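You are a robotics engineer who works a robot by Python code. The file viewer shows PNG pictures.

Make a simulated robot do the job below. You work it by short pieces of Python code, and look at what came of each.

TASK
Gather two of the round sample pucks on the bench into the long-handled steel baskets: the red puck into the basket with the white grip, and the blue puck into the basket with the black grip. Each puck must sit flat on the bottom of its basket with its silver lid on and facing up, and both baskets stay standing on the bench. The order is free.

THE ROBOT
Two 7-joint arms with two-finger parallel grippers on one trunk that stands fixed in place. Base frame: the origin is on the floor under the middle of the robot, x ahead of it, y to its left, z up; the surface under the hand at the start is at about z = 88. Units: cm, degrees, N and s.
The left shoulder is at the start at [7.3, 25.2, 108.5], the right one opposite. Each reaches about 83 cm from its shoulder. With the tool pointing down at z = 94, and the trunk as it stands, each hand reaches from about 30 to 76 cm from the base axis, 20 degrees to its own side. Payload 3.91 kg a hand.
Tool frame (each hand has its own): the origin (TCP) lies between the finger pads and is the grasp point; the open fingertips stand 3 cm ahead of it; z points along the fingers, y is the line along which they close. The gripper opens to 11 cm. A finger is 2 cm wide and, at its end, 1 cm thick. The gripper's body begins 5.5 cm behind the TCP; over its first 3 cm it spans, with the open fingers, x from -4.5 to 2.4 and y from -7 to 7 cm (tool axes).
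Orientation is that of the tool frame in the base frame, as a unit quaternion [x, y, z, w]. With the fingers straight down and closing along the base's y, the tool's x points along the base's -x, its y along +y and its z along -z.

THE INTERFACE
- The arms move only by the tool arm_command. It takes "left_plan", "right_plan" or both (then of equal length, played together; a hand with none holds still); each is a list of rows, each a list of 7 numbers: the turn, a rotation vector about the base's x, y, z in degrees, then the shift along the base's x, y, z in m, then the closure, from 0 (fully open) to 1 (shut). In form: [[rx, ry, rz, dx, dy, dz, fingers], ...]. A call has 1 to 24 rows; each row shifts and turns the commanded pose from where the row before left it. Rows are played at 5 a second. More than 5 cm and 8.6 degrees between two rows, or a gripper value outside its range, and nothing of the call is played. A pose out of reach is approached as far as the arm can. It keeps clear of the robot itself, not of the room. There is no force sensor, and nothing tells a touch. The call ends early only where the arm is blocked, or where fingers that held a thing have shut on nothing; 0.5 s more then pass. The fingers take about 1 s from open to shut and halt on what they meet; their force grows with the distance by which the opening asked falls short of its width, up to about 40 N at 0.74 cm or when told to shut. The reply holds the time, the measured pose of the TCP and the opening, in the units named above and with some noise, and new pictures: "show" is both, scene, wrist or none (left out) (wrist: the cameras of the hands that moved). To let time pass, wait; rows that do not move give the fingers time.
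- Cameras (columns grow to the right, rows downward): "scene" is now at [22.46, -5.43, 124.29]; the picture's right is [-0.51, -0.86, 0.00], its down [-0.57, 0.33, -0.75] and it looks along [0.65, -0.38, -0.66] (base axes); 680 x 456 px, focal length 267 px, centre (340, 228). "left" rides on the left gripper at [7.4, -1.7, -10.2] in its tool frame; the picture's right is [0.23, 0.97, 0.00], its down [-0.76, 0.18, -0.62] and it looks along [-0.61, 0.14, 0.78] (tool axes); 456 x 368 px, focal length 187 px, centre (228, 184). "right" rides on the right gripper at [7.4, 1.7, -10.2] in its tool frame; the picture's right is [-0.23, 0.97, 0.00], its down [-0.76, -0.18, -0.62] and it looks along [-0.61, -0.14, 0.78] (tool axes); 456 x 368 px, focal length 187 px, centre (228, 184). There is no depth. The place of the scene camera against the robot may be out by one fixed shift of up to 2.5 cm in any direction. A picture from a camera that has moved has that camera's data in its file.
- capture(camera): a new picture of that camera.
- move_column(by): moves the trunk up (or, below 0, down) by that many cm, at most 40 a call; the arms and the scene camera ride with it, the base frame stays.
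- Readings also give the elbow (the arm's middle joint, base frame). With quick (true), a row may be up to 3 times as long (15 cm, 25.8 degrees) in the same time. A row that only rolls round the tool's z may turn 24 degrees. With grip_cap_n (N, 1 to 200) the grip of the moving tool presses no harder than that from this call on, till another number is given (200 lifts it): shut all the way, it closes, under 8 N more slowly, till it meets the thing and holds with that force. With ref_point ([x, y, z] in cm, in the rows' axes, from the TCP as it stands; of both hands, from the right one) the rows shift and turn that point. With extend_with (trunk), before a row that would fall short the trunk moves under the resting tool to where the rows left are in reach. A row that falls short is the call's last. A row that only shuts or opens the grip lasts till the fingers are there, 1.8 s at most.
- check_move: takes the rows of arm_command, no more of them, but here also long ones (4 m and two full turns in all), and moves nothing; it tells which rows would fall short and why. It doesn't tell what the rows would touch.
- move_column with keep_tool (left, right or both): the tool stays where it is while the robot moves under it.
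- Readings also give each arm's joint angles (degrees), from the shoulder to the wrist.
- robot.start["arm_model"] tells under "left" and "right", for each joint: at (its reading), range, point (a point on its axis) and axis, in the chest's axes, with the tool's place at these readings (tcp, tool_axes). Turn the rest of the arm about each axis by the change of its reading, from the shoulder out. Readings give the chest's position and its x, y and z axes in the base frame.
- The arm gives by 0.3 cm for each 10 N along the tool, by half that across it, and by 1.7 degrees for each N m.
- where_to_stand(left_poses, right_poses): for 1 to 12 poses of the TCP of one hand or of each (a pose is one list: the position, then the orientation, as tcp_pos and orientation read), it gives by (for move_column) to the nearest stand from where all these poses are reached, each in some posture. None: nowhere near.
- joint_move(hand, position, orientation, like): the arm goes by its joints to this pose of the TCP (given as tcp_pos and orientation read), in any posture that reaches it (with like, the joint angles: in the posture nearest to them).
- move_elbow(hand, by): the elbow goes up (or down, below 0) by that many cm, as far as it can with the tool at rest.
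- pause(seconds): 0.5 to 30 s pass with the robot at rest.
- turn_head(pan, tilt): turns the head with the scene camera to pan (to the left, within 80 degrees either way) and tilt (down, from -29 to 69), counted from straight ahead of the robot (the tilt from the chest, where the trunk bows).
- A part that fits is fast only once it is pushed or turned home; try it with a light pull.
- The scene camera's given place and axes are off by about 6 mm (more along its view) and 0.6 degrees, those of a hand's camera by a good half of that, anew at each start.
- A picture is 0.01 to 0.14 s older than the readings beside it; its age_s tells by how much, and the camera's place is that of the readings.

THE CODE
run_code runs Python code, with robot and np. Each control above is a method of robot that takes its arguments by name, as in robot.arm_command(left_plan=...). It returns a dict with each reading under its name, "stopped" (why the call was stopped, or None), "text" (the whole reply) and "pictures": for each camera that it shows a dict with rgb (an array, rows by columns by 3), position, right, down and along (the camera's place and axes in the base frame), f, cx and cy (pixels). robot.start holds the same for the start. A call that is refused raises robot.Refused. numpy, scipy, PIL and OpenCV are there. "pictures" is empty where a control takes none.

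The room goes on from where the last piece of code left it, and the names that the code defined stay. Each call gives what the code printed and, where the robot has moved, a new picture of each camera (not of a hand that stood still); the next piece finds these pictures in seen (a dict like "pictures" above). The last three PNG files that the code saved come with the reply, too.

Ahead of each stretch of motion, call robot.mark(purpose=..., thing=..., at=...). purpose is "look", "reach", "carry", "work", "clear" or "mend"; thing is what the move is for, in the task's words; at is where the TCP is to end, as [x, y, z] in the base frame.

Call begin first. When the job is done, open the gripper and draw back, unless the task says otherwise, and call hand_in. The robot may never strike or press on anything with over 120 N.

Request:
begin()

```text
The code runs in /workdir/runs/start0.
clock: 0.0
left_tcp_pos: [45.66, -4.69, 114.45]
left_orientation: [0.0, 1.0, 0.0, 0.001]
left_finger_gap: 10.99
left_joint angles: [146.8, 1.8, -79.8, 74.4, -66.9, 106.5, -101.6]
left_elbow: [37.28, 23.49, 123.36]
right_tcp_pos: [36.43, -39.35, 111.97]
right_orientation: [-0.001, 1.0, 0.0, 0.0]
right_finger_gap: 11.01
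right_joint angles: [33.0, 119.5, 21.2, 115.3, 126.7, -96.0, 32.4]
right_elbow: [9.53, -53.44, 125.91]
trunk travel left (down, up): [-34.9, 16.5]
chest position: [5.53, 0.07, 109.63]
chest axes: [[0.8592, 0.0003, -0.5117], [-0.0004, 1.0, 0.0], [0.5117, 0.0002, 0.8592]]
head pan, tilt: [-30.5, 41.2]
at 0 s; pictures: scene, right, left
```

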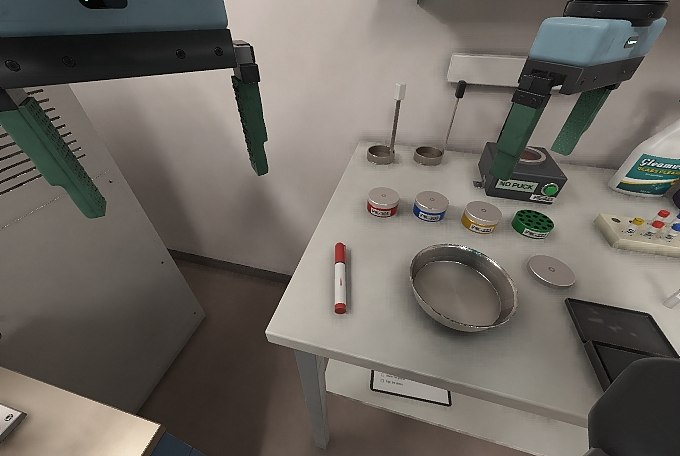

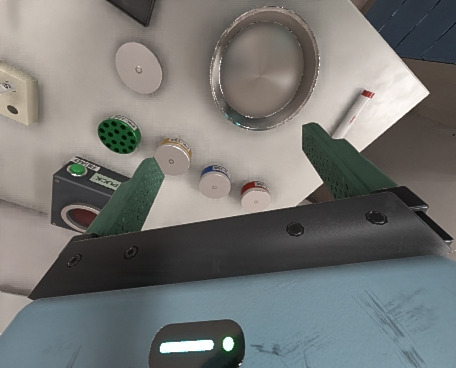

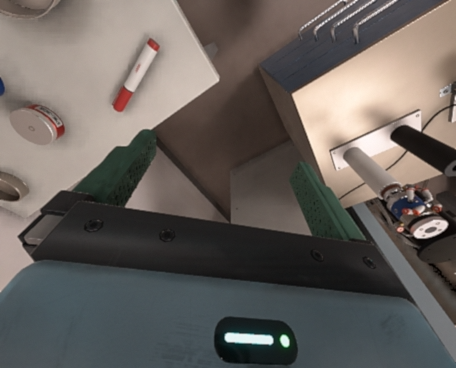

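```python
from PIL import Image
import cv2, json
S=robot.start
print({k:v for k,v in S.items() if k not in('pictures','text')})
for k,p in S['pictures'].items():
    print(k,{a:b for a,b in p.items() if a!='rgb'})
def crop(p,box,s,name):
    im=Image.fromarray(np.asarray(p['rgb']).astype(np.uint8)).crop(box)
    im=im.resize((int(im.width*s),int(im.height*s)),Image.BICUBIC); im.save(name)
P0=S['pictures']
crop(P0['scene'],(340,70,580,250),5,'a.png')
crop(P0['right'],(90,100,290,230),5,'b.png')
crop(P0['left'],(0,60,160,230),5,'c.png')
```

```text
{'stopped': None, 'clock': 0.0, 'left_tcp_pos': [45.66, -4.69, 114.45], 'left_orientation': [0.0, 1.0, 0.0, 0.001], 'left_finger_gap': 10.99, 'left_joint angles': [146.8, 1.8, -79.8, 74.4, -66.9, 106.5, -101.6], 'left_elbow': [37.28, 23.49, 123.36], 'right_tcp_pos': [36.43, -39.35, 111.97], 'right_orientation': [-0.001, 1.0, 0.0, 0.0], 'right_finger_gap': 11.01, 'right_joint angles': [33.0, 119.5, 21.2, 115.3, 126.7, -96.0, 32.4], 'right_elbow': [9.53, -53.44, 125.91], 'trunk travel left (down, up)': [-34.9, 16.5], 'chest position': [5.53, 0.07, 109.63], 'chest axes': [[0.8592, 0.0003, -0.5117], [-0.0004, 1.0, 0.0], [0.5117, 0.0002, 0.8592]], 'head pan, tilt': [-30.5, 41.2], 'arm_model': {'left': {'at': [146.76, 1.81, -79.82, 74.44, -66.94, 106.47, -101.61], 'range': [[-66.0, 170.0], [-23.0, 147.0], [-147.0, 147.0], [2.0, 144.0], [-164.0, 164.0], [-115.0, 115.0], [-172.0, 172.0]], 'point': [[2.0, 18.2, 0.0], [2.0, 25.2, 0.0], [7.47, 25.51, 8.35], [19.84, 23.3, 28.19], [21.74, 14.95, 33.87], [22.18, -4.67, 41.03], [24.99, -4.67, 36.3]], 'axis': [[0.0, -1.0, 0.0], [-0.8364, 0.0, 0.5482], [-0.5479, -0.0315, -0.8359], [0.8263, -0.1766, -0.5349], [-0.0211, 0.9392, -0.3426], [0.8416, 0.2017, 0.5011], [-0.5116, 0.0001, 0.8592]], 'slides':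 [False, False, False, False, False, False, False], 'tcp': [31.9, -4.67, 24.7], 'tool_axes': [[-0.8592, -0.0005, -0.5116], [-0.0004, 1.0, -0.0003], [0.5116, -0.0001, -0.8592]]}, 'right': {'at': [32.99, 119.51, 21.16, 115.35, 126.7, -96.02, 32.39], 'range': [[-66.0, 170.0], [-23.0, 147.0], [-147.0, 147.0], [2.0, 144.0], [-164.0, 164.0], [-115.0, 115.0], [-172.0, 172.0]], 'point': [[2.0, -18.2, 0.0], [2.0, -25.2, 0.0], [-0.68, -33.89, 4.12], [-5.09, -53.63, 16.06], [1.53, -50.52, 23.29], [15.46, -39.38, 34.15], [18.28, -39.38, 29.43]], 'axis': [[0.0, -1.0, 0.0], [-0.8388, 0.0, -0.5444], [-0.2681, -0.8703, 0.4131], [-0.7447, 0.4593, 0.4842], [0.6671, 0.5333, 0.5201], [0.4605, -0.8441, 0.2747], [0.5123, 0.0, -0.8588]], 'slides': [False, False, False, False, False, False, False], 'tcp': [25.2, -39.38, 17.83], 'tool_axes': [[-0.8588, -0.0006, -0.5123], [-0.0005, 1.0, -0.0003], [0.5123, 0.0, -0.8588]]}}}
scene {'position': array([ 22.46,  -5.43, 124.29]), 'right': array([-0.5066, -0.8622,  0.    ]), 'down': array([-0.568 ,  0.3337, -0.7523]), 'along': array([ 0.6487, -0.3811, -0.6588]), 'f': 267.0, 'cx': 340.0, 'cy': 228.0, 'age_s': 0.089}
right {'position': array([ 29.11, -37.75, 122.06]), 'right': array([ 2.276e-01,  9.738e-01, -6.000e-04]), 'down': array([ 0.7603, -0.1773,  0.6249]), 'along': array([ 0.6084, -0.1427, -0.7807]), 'f': 186.9, 'cx': 228.0, 'cy': 184.0, 'age_s': 0.089}
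left {'position': array([ 38.27,  -6.43, 124.57]), 'right': array([-2.285e-01,  9.735e-01, -2.000e-04]), 'down': array([0.7617, 0.1788, 0.6227]), 'along': array([ 0.6063,  0.1422, -0.7824]), 'f': 186.9, 'cx': 228.0, 'cy': 184.0, 'age_s': 0.1}
at 0 s; pictures: a.png, b.png, c.png
```

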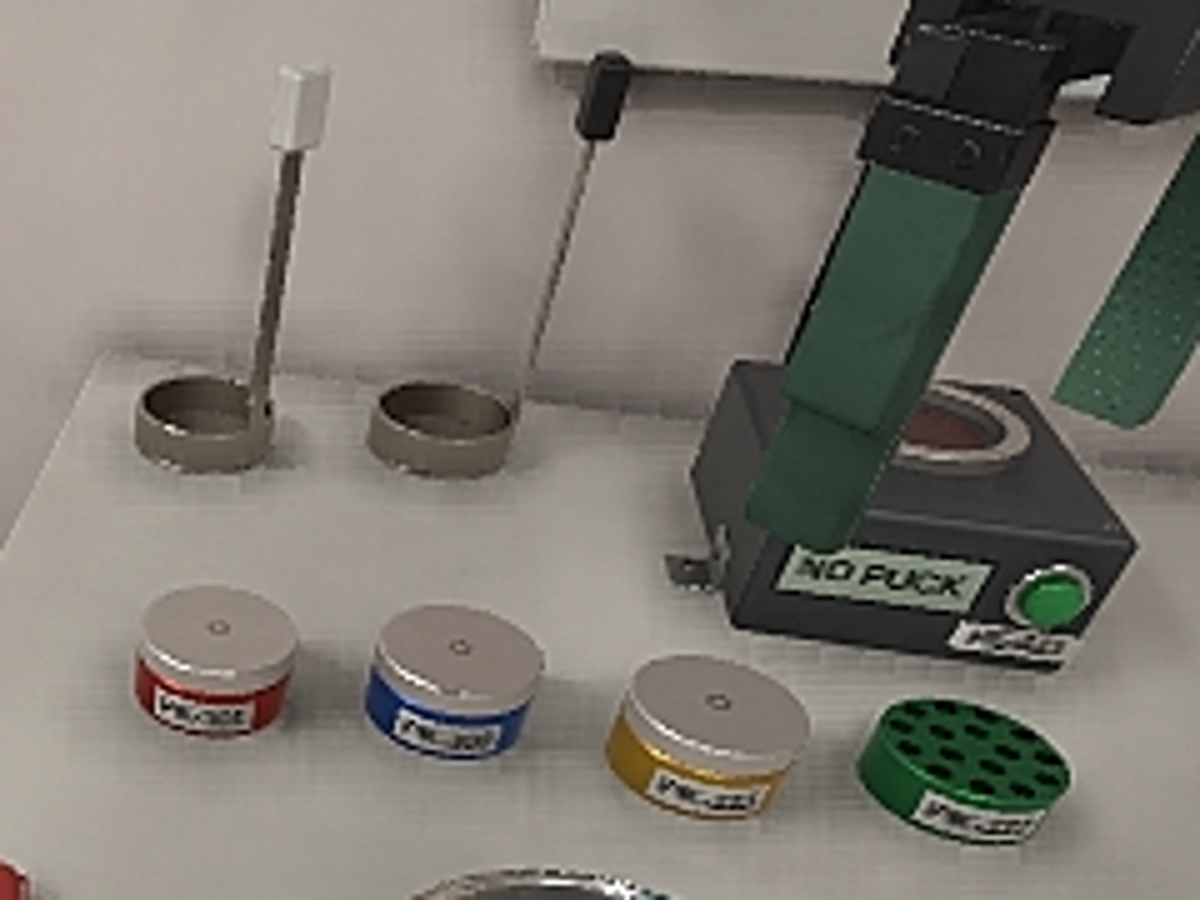

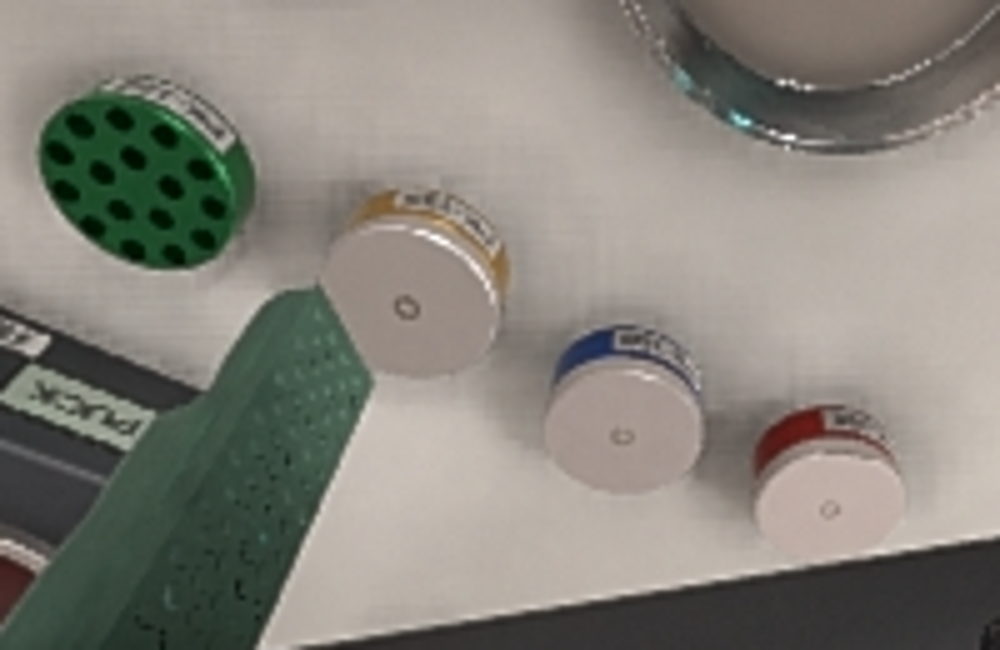

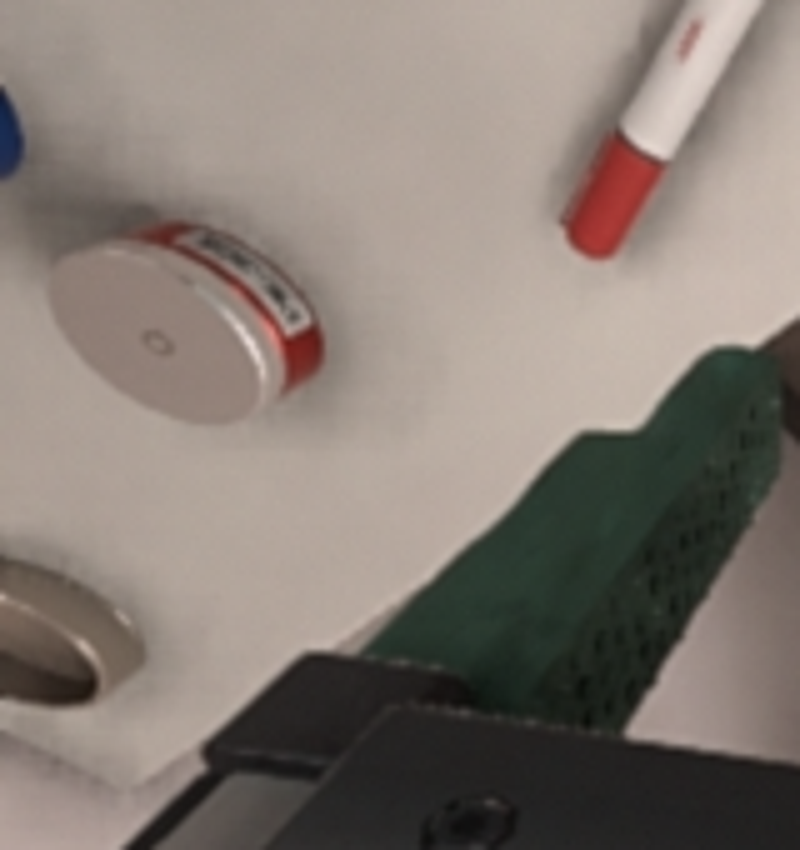

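```python
def ray(p,u,v):
    d=np.array(p['along'])+(u-p['cx'])/p['f']*np.array(p['right'])+(v-p['cy'])/p['f']*np.array(p['down'])
    return np.array(p['position'],float),d/np.linalg.norm(d)
def tri(*rs):
    A=np.zeros((3,3));b=np.zeros(3)
    for o,d in rs:
        M=np.eye(3)-np.outer(d,d);A+=M;b+=M@o
    x=np.linalg.solve(A,b)
    return x.round(2),[round(float(np.linalg.norm(np.cross(x-o,d))),2) for o,d in rs]
def onz(p,u,v,z):
    o,d=ray(p,u,v);return (o+d*(z-o[2])/d[2])
def proj(p,X):
    X=np.asarray(X,float)-np.array(p['position'])
    z=X@np.array(p['along'])
    return np.stack([p['cx']+p['f']*(X@np.array(p['right']))/z,p['cy']+p['f']*(X@np.array(p['down']))/z],-1)
s,r,l=P0['scene'],P0['right'],P0['left']
print('red rl',tri(ray(r,255.8,201.8),ray(l,31.4,128.6)))
print('red sl',tri(ray(s,383.8,195.4),ray(l,31.4,128.6)))
print('red sr',tri(ray(s,383.8,195.4),ray(r,255.8,201.8)))
print('blue sr',tri(ray(s,432,199.4),ray(r,214.6,187.2)))
print('yel sr',tri(ray(s,483.8,210.3),ray(r,171.4,161.4)))
print('corner rl',tri(ray(r,429,92),ray(l,219,78)))
print('corner srl',tri(ray(r,429,92),ray(l,219,78),ray(s,266,332)))
print('loose lid',tri(ray(r,139,69),ray(s,552,270)))
caps=[robot.capture(camera='scene') for i in range(8)]
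print(caps[0].keys())
av=np.mean([c['pictures']['scene']['rgb'] for c in caps],0)
sa=dict(caps[0]['pictures']['scene']);sa['rgb']=av
crop(sa,(355,75,475,180),9,'a.png')
crop(sa,(355,175,475,240),9,'b.png')
```

```text
red rl (array([ 59.47, -38.39,  91.48]), [0.04, 0.04])
red sl (array([ 59.68, -38.56,  91.14]), [0.14, 0.14])
red sr (array([ 59.65, -38.39,  91.15]), [0.06, 0.06])
blue sr (array([ 53.25, -46.39,  91.17]), [0.11, 0.11])
yel sr (array([ 45.17, -52.81,  91.08]), [0.13, 0.13])
corner rl (array([44.21, -6.61, 87.86]), [0.06, 0.06])
corner srl (array([44.33, -6.27, 87.53]), [0.04, 0.36, 0.37])
loose lid (array([ 29.87, -52.15,  88.42]), [0.17, 0.17])
dict_keys(['stopped', 'text', 'taken', 'pictures'])
at 0 s; pictures: a.png, b.png
```

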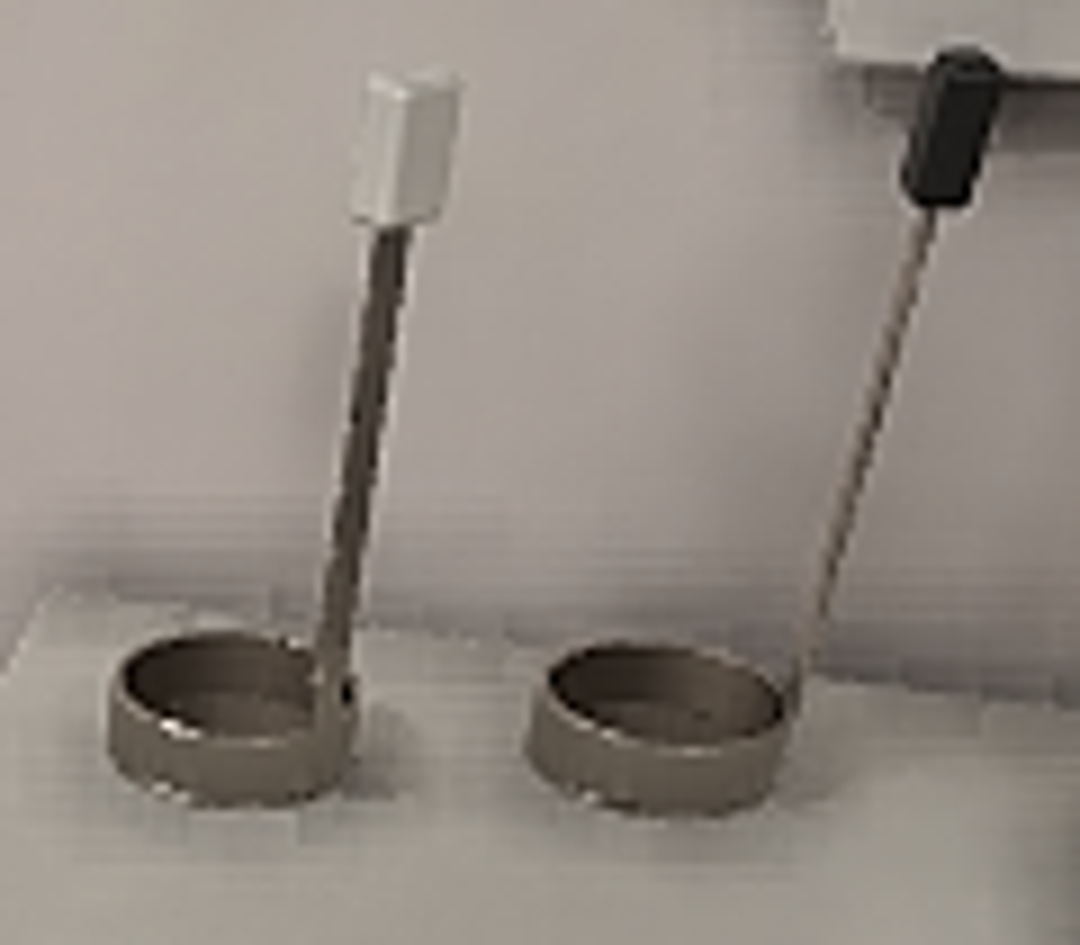

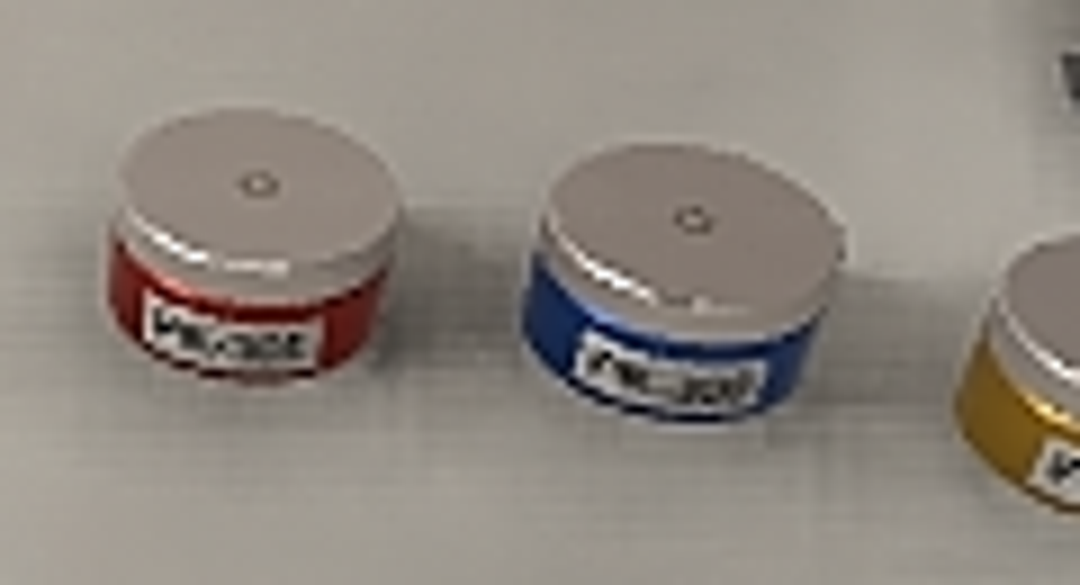

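```python
from scipy.optimize import least_squares
from scipy.spatial.transform import Rotation as R
def fitc(p,pts,z):
    X=np.array([onz(p,u,v,z)[:2] for u,v in pts])
    f=lambda q:np.linalg.norm(X-q[:2],axis=1)-q[2]
    o=least_squares(f,[*X.mean(0),3]);return o.x.round(2),np.abs(o.fun).max().round(2)
def cv(pts,x0,y0,k): return [(x0+u/k,y0+v/k) for u,v in pts]
wr=cv([(113,685),(140,650),(215,630),(290,643),(355,700),(305,736),(240,743),(175,728),(130,705)],355,75,9)
br=cv([(540,685),(570,653),(640,641),(720,652),(775,680),(790,712),(750,743),(690,751),(610,742),(560,716)],355,75,9)
wb=cv([(108,750),(130,780),(180,800),(240,808),(300,800),(345,772)],355,75,9)
bb=cv([(526,750),(545,780),(600,805),(670,817),(730,812),(770,788)],355,75,9)
rt=cv([(120,185),(155,132),(245,108),(340,130),(395,180),(398,222),(350,256),(270,268),(170,243)],355,175,9)
rb=cv([(109,295),(130,338),(190,373),(260,384),(330,373),(372,340)],355,175,9)
for z in (87.6,87.9):
    print('bottoms',z,fitc(s,wb,z),fitc(s,bb,z),fitc(s,rb,z))
for z in (89.8,90.2,90.6,91.0,91.4):
    print(z,fitc(s,wr,z),fitc(s,br,z),fitc(s,rt,z))
print('table corners',onz(s,361,141,87.7),onz(s,266,332,87.7),onz(s,585,418,87.7),onz(s,600,168,87.7))
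for nm,a,b,c in (('white',(335,715),(395,222),(415,78)),('black',(795,695),(935,205),(968,55))):
    a,b,c=cv([a,b,c],355,75,9)
    X=onz(s,*a,90.4);print(nm,X)
    for q in (b,c):
        print(tri(ray(s,*q),(X,np.array([0,0,1.]))))
```

```text
bottoms 87.6 (array([ 79.6 , -52.88,   3.95]), np.float64(0.03)) (array([ 72.11, -64.43,   3.97]), np.float64(0.04)) (array([ 59.6 , -38.39,   3.42]), np.float64(0.03))
bottoms 87.9 (array([ 79.14, -52.49,   3.92]), np.float64(0.03)) (array([ 71.7 , -63.95,   3.93]), np.float64(0.04)) (array([ 59.3 , -38.12,   3.39]), np.float64(0.03))
89.8 (array([ 79.74, -53.05,   3.96]), np.float64(0.22)) (array([ 72.19, -64.53,   3.99]), np.float64(0.21)) (array([ 61.  , -39.66,   3.53]), np.float64(0.08))
90.2 (array([ 79.07, -52.5 ,   3.91]), np.float64(0.22)) (array([ 71.61, -63.84,   3.94]), np.float64(0.2)) (array([ 60.56, -39.27,   3.49]), np.float64(0.08))
90.6 (array([ 78.41, -51.95,   3.87]), np.float64(0.22)) (array([ 71.04, -63.16,   3.9 ]), np.float64(0.2)) (array([ 60.11, -38.87,   3.45]), np.float64(0.08))
91.0 (array([ 77.75, -51.4 ,   3.82]), np.float64(0.22)) (array([ 70.46, -62.47,   3.85]), np.float64(0.2)) (array([ 59.66, -38.47,   3.4 ]), np.float64(0.08))
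91.4 (array([ 77.08, -50.84,   3.77]), np.float64(0.21)) (array([ 69.88, -61.79,   3.8 ]), np.float64(0.2)) (array([ 59.22, -38.08,   3.36]), np.float64(0.08))
table corners [ 92.68538968 -54.75526595  87.7       ] [44.28960723 -5.89736193 87.7       ] [ 15.70814115 -34.07315804  87.7       ] [  43.60529702 -102.23385024   87.7       ]
white [ 75.45411154 -53.58884031  90.4       ]
(array([ 75.53, -53.51, 104.79]), [0.11, 0.11])
(array([ 75.52, -53.51, 108.34]), [0.1, 0.1])
black [ 69.17833979 -67.03892119  90.4       ]
(array([ 69.11, -67.09, 104.87]), [0.09, 0.09])
(array([ 69.19, -67.03, 108.58]), [0.01, 0.01])
at 0 s; pictures: none, as the robot has not moved
```

```python
def ori(az,tilt,flip=False,roll=0):
    # az: heading the fingers lean toward; tilt from straight down
    Rm=R.from_euler('z',az,degrees=True)*R.from_euler('y',-tilt,degrees=True)*R.from_quat([0,1,0,0])
    return Rm*R.from_euler('z',(180 if flip else 0)+roll,degrees=True)
o=robot.where_to_stand(right_poses=[[79.5,-52.8,94,*ori(-20,0).as_quat().tolist()]]);print(o)
for nm,c in (('W',(79.5,-52.8)),('K',(72.1,-64.4))):
  for az in (0,-30,-45,-60,-90,-120):
    out=[]
    for t in (0,15,30,45,60,75):
        o=robot.where_to_stand(right_poses=[[*c,93,*ori(az,t,True).as_quat().tolist()]])
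        out.append(o.get('by') if o else None)
    print(nm,az,out)
```

```text
{'stopped': None, 'text': 'by: None', 'by': None, 'pictures': {}}
W 0 [None, None, None, None, -20.0, -20.0]
W -30 [None, None, None, None, -20.0, -20.0]
W -45 [None, None, None, None, -20.0, -20.0]
W -60 [None, None, None, None, None, -20.0]
W -90 [None, None, None, None, None, None]
W -120 [None, None, None, None, None, None]
K 0 [None, None, None, None, -10.0, -20.0]
K -30 [None, None, None, None, -20.0, -20.0]
K -45 [None, None, None, None, -20.0, -20.0]
K -60 [None, None, None, None, -20.0, -20.0]
K -90 [None, None, None, None, None, None]
K -120 [None, None, None, None, None, None]
at 0 s; pictures: scene
```

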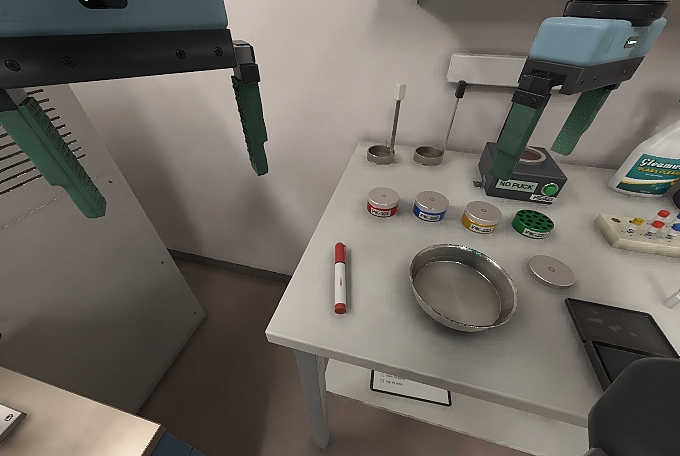

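```python
import time
AM=S['arm_model']
def fk(q,hand='right',chest=None):
    m=AM[hand]; ch=chest or (S['chest position'],S['chest axes'])
    Rm=np.eye(3);t=np.zeros(3);pts=[]
    for i in range(7):
        a=np.array(m['axis'][i]);a=a/np.linalg.norm(a);p=np.array(m['point'][i])
        pts.append(Rm@p+t)
        Ri=R.from_rotvec(a*np.radians(q[i]-m['at'][i])).as_matrix()
        t=t+Rm@(p-Ri@p);Rm=Rm@Ri
    C=np.array(ch[1]).T;c=np.array(ch[0])
    return C@(Rm@np.array(m['tcp'])+t)+c, C@Rm@np.array(m['tool_axes']).T,[C@p+c for p in pts]
q=list(S['right_joint angles']);print(fk(q))
for e in (2,10,20,30,40,60):
    q[3]=e;_,_,pts=fk(q);print(e,np.linalg.norm(pts[5]-pts[1]))
t0=time.time()
for z in (95,102,108):
    out=[]
    for x in range(82,100,1):
        o=robot.where_to_stand(right_poses=[[x,-25.2,z,*ori(0,90,True).as_quat().tolist()]])
        out.append((x,o.get('by')))
        if o.get('by') is None: break
    print(z,out,time.time()-t0)
```

```text
(array([ 36.34456275, -39.29964219, 112.09083862]), array([[-1.00002286e+00, -4.64016897e-04,  2.19761717e-03],
       [-4.39537351e-04,  9.99999920e-01,  6.72695135e-04],
       [-2.19794899e-03,  6.88629157e-04, -1.00002248e+00]]), [array([  7.25568, -18.1294 , 108.6066 ]), array([  7.25848, -25.1294 , 108.6066 ]), array([  7.06670588, -33.820238  , 113.51631031]), array([  9.39235417, -53.56037827, 126.03038834]), array([ 18.77633134, -50.45161279, 128.86761826]), array([ 36.29881951, -39.3124272 , 131.09688925]), array([ 36.31466277, -39.30872848, 125.59848996])])
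2 64.09167287228918
10 64.27669675088639
20 64.06835783883716
30 63.37320542725202
40 62.1965454530971
60 58.438290992380416
95 [(82, -20.0), (83, -30.0), (84, -30.0), (85, -30.0), (86, -30.0), (87, -30.0), (88, -30.0), (89, -30.0), (90, -30.0), (91, -30.0), (92, -30.0), (93, None)] 1.378046989440918
102 [(82, -20.0), (83, -20.0), (84, -20.0), (85, -20.0), (86, -20.0), (87, -20.0), (88, -20.0), (89, -20.0), (90, -20.0), (91, None)] 2.5153276920318604
108 [(82, -10.0), (83, -10.0), (84, -10.0), (85, -10.0), (86, -10.0), (87, -10.0), (88, -10.0), (89, None)] 3.427539348602295
at 0 s; pictures: scene
```

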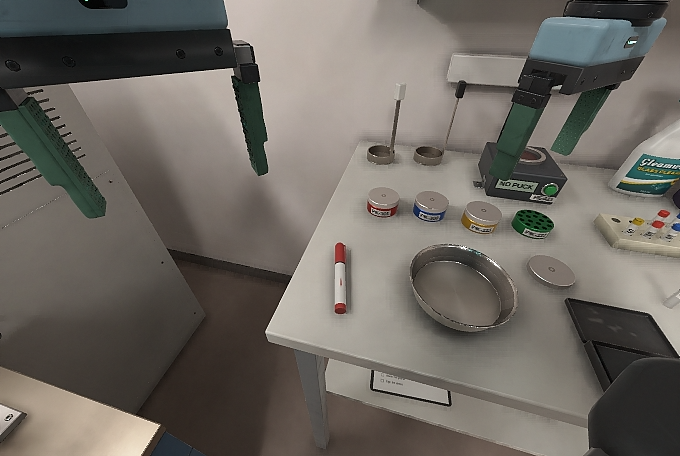

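```python
def tool_of(rd,hand='right'):
    return np.array(rd[hand+'_tcp_pos'],float),R.from_quat(rd[hand+'_orientation'])
tp,tr=tool_of(S)
def tray(p,u,v,tp,tr):
    o,d=ray(p,u,v);return tr.inv().apply(o-tp),tr.inv().apply(d)
ra=dict(r);ra['rgb']=np.mean([robot.capture(camera='right')['pictures']['right']['rgb'] for i in range(5)],0)
crop(ra,(0,100,456,368),3,'a.png')
crop(sa,(470,0,680,210),5,'b.png')
crop(sa,(0,0,290,230),4,'c.png')
for nm,uv,z in (('reader FL bottom',(486,195),87.7),('reader FR bottom',(552,204),87.7),('reader BL bottom',(478,165),87.7),('marker',(340,246),88.5),('marker2',(340,310),88.5),('pan',(461,284),92),('reader tab',(474,184),89)):
    print(nm,onz(s,*uv,z).round(1))
X=onz(s,552,204,87.7);print(tri(ray(s,567,178),(X,np.array([0,0,1.]))))
```

```text
reader FL bottom [ 51.  -63.2  87.7]
reader FR bottom [ 40.9 -73.2  87.7]
reader BL bottom [ 62.1 -74.3  87.7]
marker [ 53.3 -23.5  88.5]
marker2 [ 41.5 -16.6  88.5]
pan [ 34.3 -33.2  92. ]
reader tab [ 54.7 -62.8  89. ]
(array([ 41.  , -73.21,  94.47]), [0.14, 0.14])
at 0 s; pictures: a.png, b.png, c.png
```

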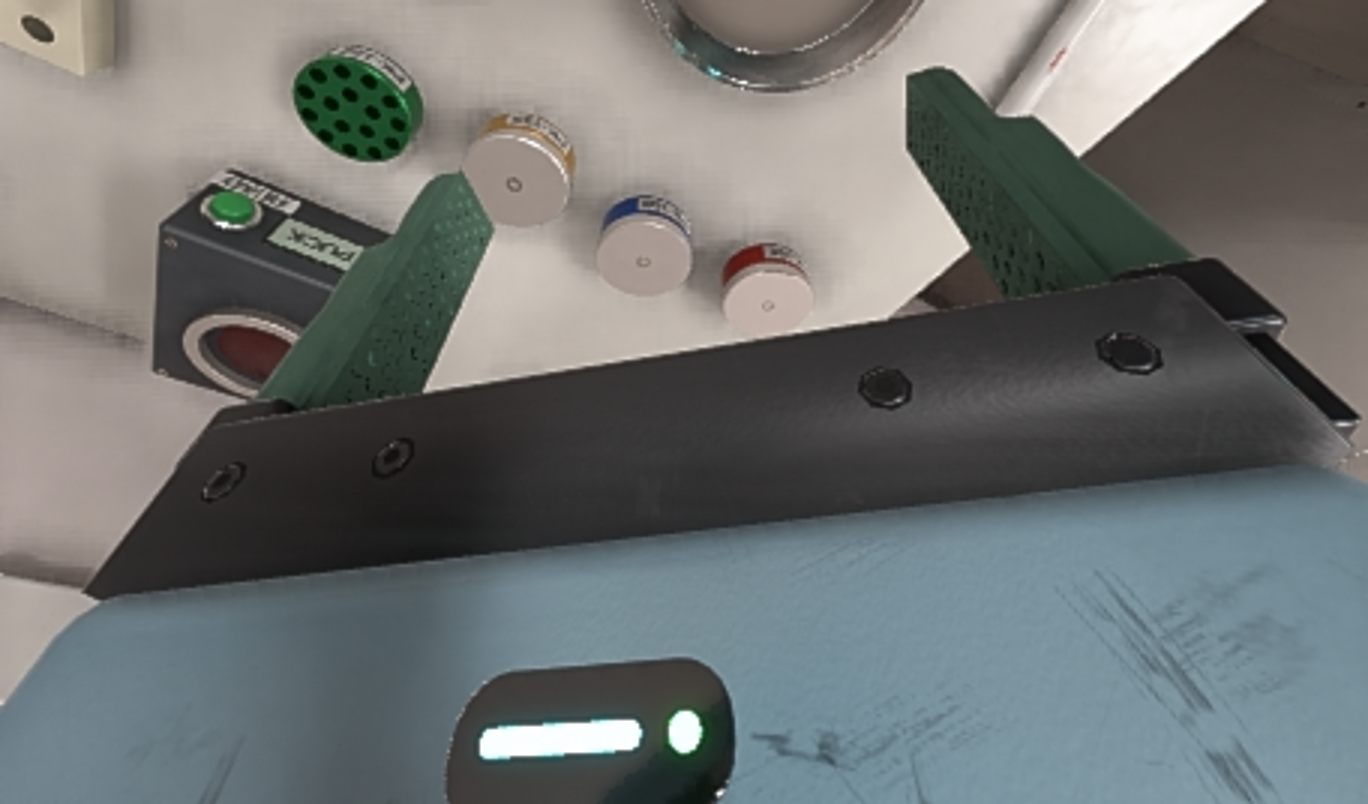

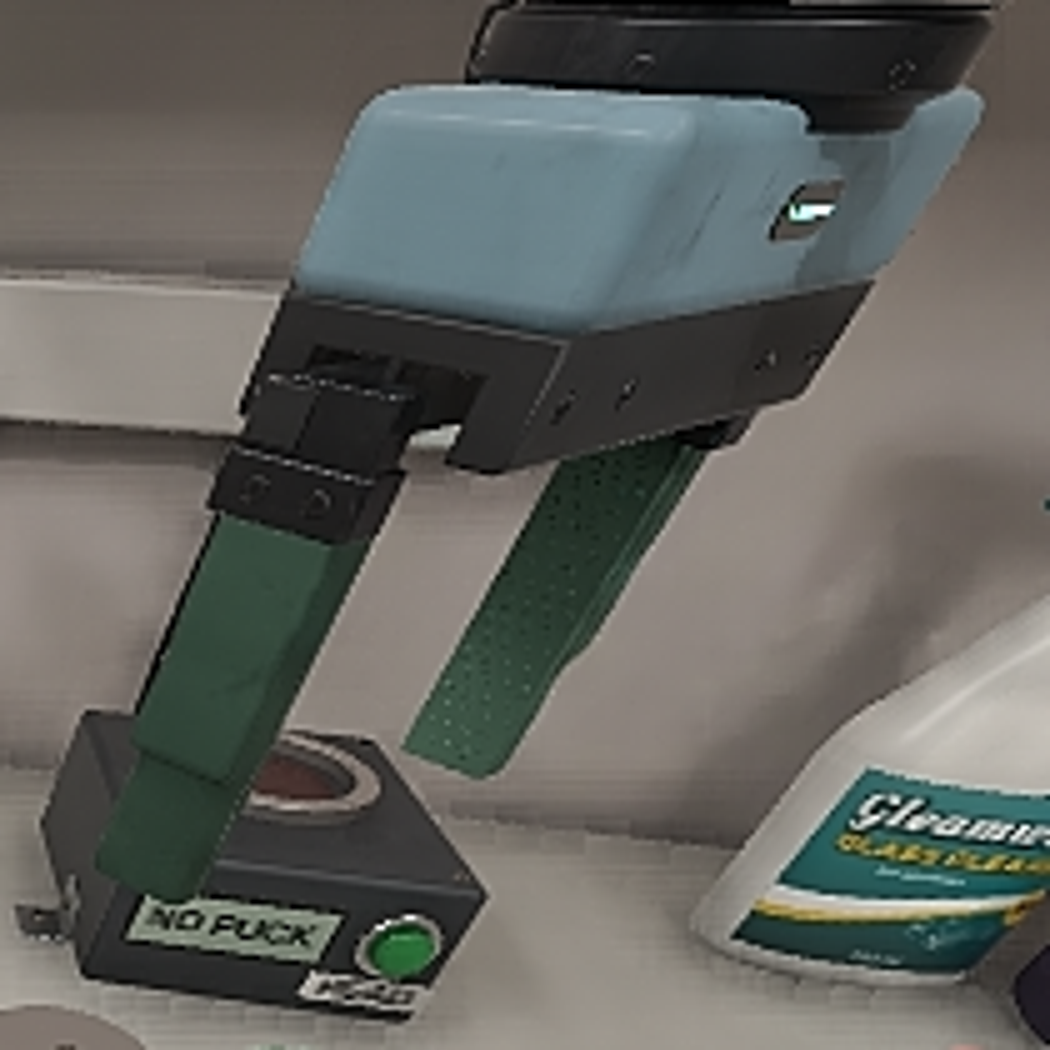

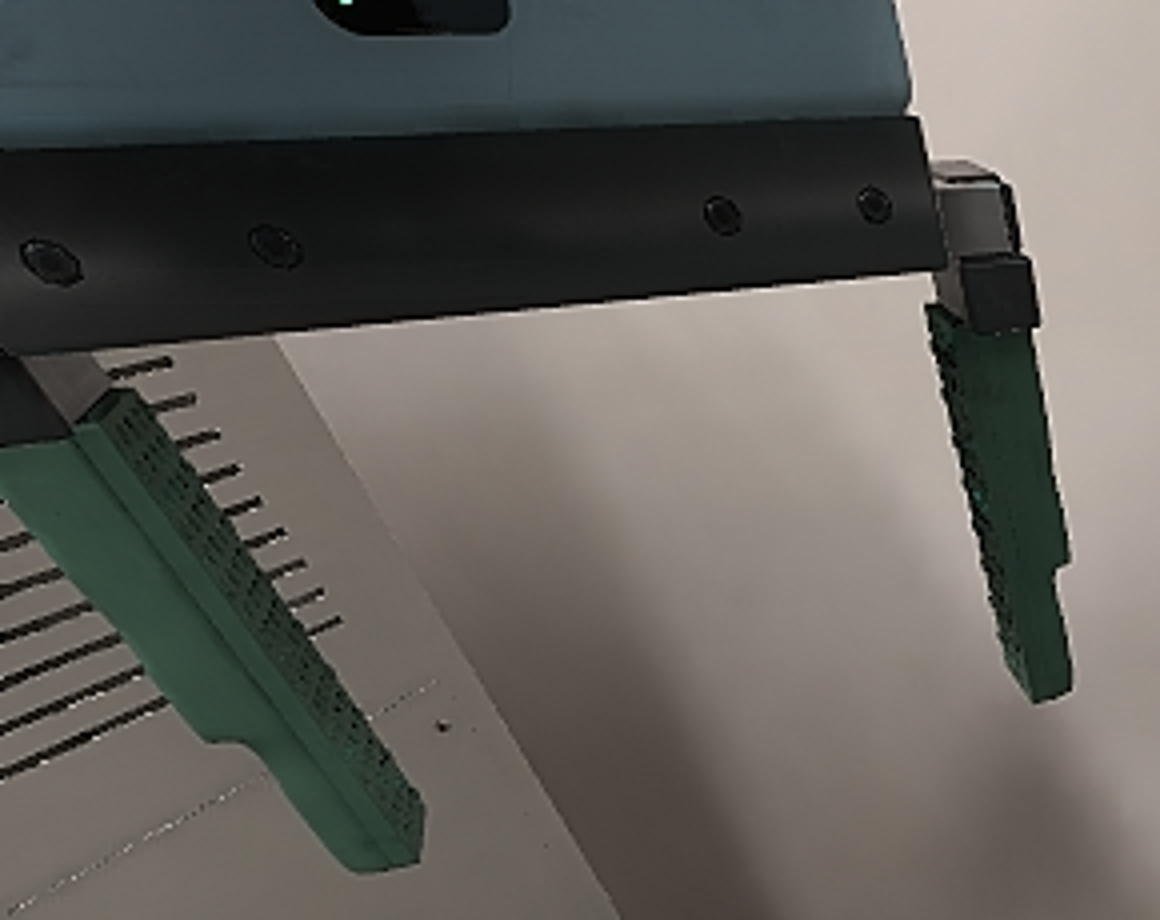

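```python
def tplane(p,u,v,ax,val,tp,tr):
    o,d=tray(p,u,v,tp,tr);return (o+d*(val-o[ax])/d[ax]).round(2)
for uv in cv([(213,425),(85,592),(1178,278),(1350,450)],0,100,3): print('rail',tplane(r,*uv,0,2.4,tp,tr))
for uv,y in zip(cv([(462,172),(494,230),(907,75),(907,146)],0,100,3),(-5.5,-5.5,5.5,5.5)): print('tip',tplane(r,*uv,1,y,tp,tr))
robot.mark(purpose='look',thing='baskets and the wall above them',at=[36.4,-39.4,112])
o=robot.turn_head(pan=-48,tilt=22)
print(o['text'])
def avg(cam,n=6):
    cs=[robot.capture(camera=cam)['pictures'][cam] for i in range(n)]
    p=dict(cs[-1]);p['rgb']=np.mean([c['rgb'] for c in cs],0)
    for k in ('position','right','down','along'): p[k]=np.mean([c[k] for c in cs],0)
    return p
s2=avg('scene',8)
crop(s2,(400,40,600,290),4,'a.png')
crop(s2,(270,150,390,270),8,'b.png')
```

```text
rail [ 2.4  -6.08 -5.65]
rail [ 2.4 -6.1 -7.7]
rail [ 2.4   5.72 -5.72]
rail [ 2.4   5.68 -7.69]
tip [ 1.54 -5.5   2.19]
tip [-0.31 -5.5   2.18]
tip [1.36 5.5  2.59]
tip [-0.48  5.5   2.52]
clock: 1.2
left_tcp_pos: [45.65, -4.7, 114.45]
left_orientation: [0.001, 1.0, 0.0, 0.001]
left_finger_gap: 10.99
left_joint angles: [146.8, 1.8, -79.8, 74.4, -66.9, 106.5, -101.6]
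left_elbow: [37.28, 23.49, 123.36]
right_tcp_pos: [36.41, -39.36, 111.97]
right_orientation: [0.0, 1.0, 0.0, 0.0]
right_finger_gap: 11.01
right_joint angles: [33.0, 119.5, 21.2, 115.3, 126.7, -96.0, 32.4]
right_elbow: [9.53, -53.44, 125.91]
trunk travel left (down, up): [-34.9, 16.5]
chest position: [5.53, 0.07, 109.63]
chest axes: [[0.8592, 0.0, -0.5117], [0.0, 1.0, 0.0], [0.5117, 0.0, 0.8592]]
head pan, tilt: [-47.9, 22.0]
at 1 s; pictures: scene, a.png, b.png
```

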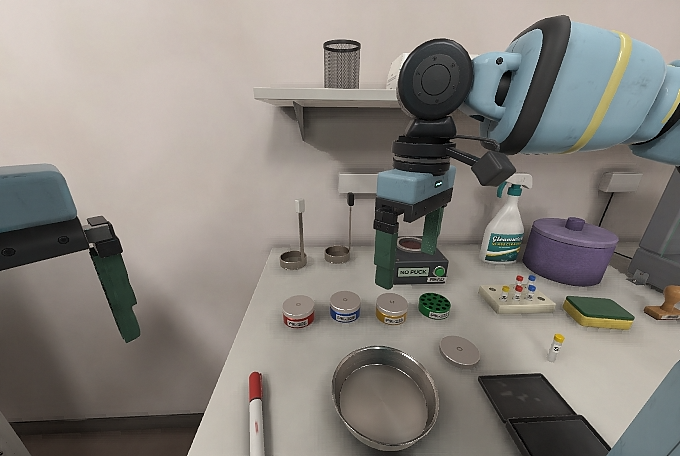

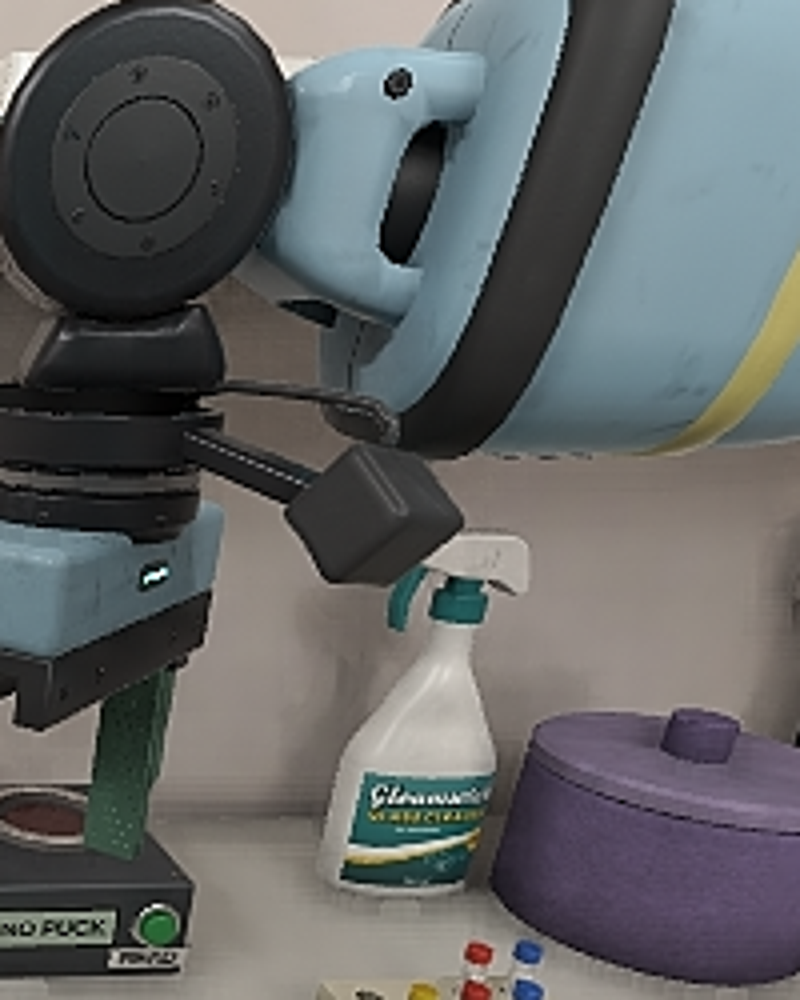

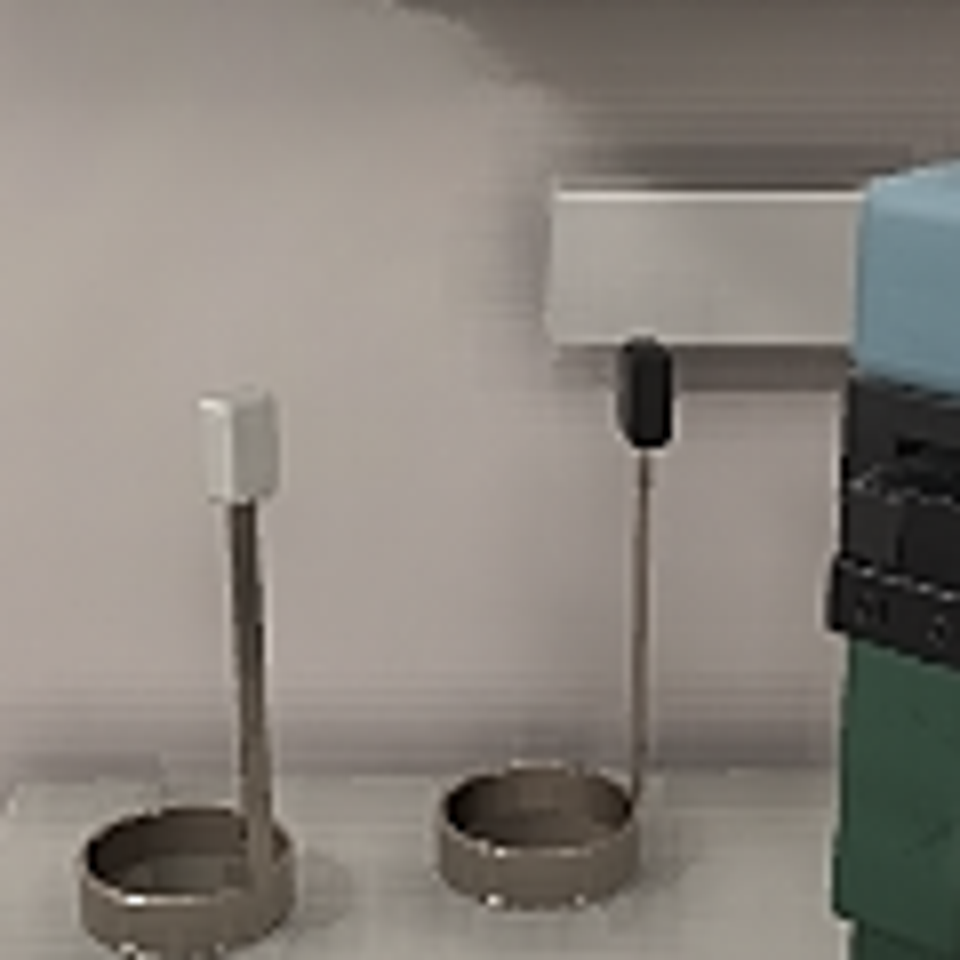

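```python
from PIL import ImageDraw
def show(p,box,k,name,curves=(),dots=(),gain=1.0):
    im=Image.fromarray(np.clip(np.asarray(p['rgb'],float)*gain,0,255).astype(np.uint8)).crop(box)
    im=im.resize((int(im.width*k),int(im.height*k)),Image.BICUBIC);d=ImageDraw.Draw(im)
    for c in curves:
        uv=(proj(p,c)-np.array(box[:2]))*k
        d.line([tuple(x) for x in uv],fill=(255,255,0),width=1)
    for X in dots:
        u,v=(proj(p,X)-np.array(box[:2]))*k
        d.ellipse([u-2,v-2,u+2,v+2],fill=(255,0,255))
    im.save(name)
def circ(c,rad,z,n=60):
    a=np.linspace(0,2*np.pi,n);return np.c_[c[0]+rad*np.cos(a),c[1]+rad*np.sin(a),np.full(n,z)]
def fing(tp,tr,gap):
    out=[]
    for sg in (-1,1):
        y=sg*gap/2
        out.append(tp+tr.apply([[1,y,-4],[1,y,3],[-1,y,3],[-1,y,-4]]))
        out.append(tp+tr.apply([[1,y,3],[1,y+sg,3],[1,y+sg,0]]))
    out.append(tp+tr.apply([[2.4,-6.2,-7.6],[2.4,-6.2,-5.5],[2.4,6.2,-5.5],[2.4,6.2,-7.6]]))
    return out
show(ra,(60,110,420,250),4,'a.png',fing(tp,tr,11))
show(s2,(360,130,530,300),6,'b.png',fing(tp,tr,11),[tp+tr.apply([7.4,1.7,-10.2])])
W=np.array([79.5,-52.8]);K=np.array([72.1,-64.4])
show(s2,(270,190,380,335),7,'c.png',[circ(W,3.95,87.7),circ(W,3.95,89.9),circ(K,3.95,87.7),circ(K,3.95,89.9),circ([59.55,-38.4],3.38,91.15),circ([53.25,-46.4],3.38,91.15)])
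print({a:b for a,b in s2.items() if a!='rgb'})
```

```text
{'position': array([ 21.34,  -9.01, 128.17]), 'right': array([-0.7422, -0.6701,  0.    ]), 'down': array([-0.2506,  0.2776, -0.9274]), 'along': array([ 0.6215, -0.6884, -0.374 ]), 'f': 267.0, 'cx': 340.0, 'cy': 228.0, 'age_s': 0.078}
at 1 s; pictures: a.png, b.png, c.png
```

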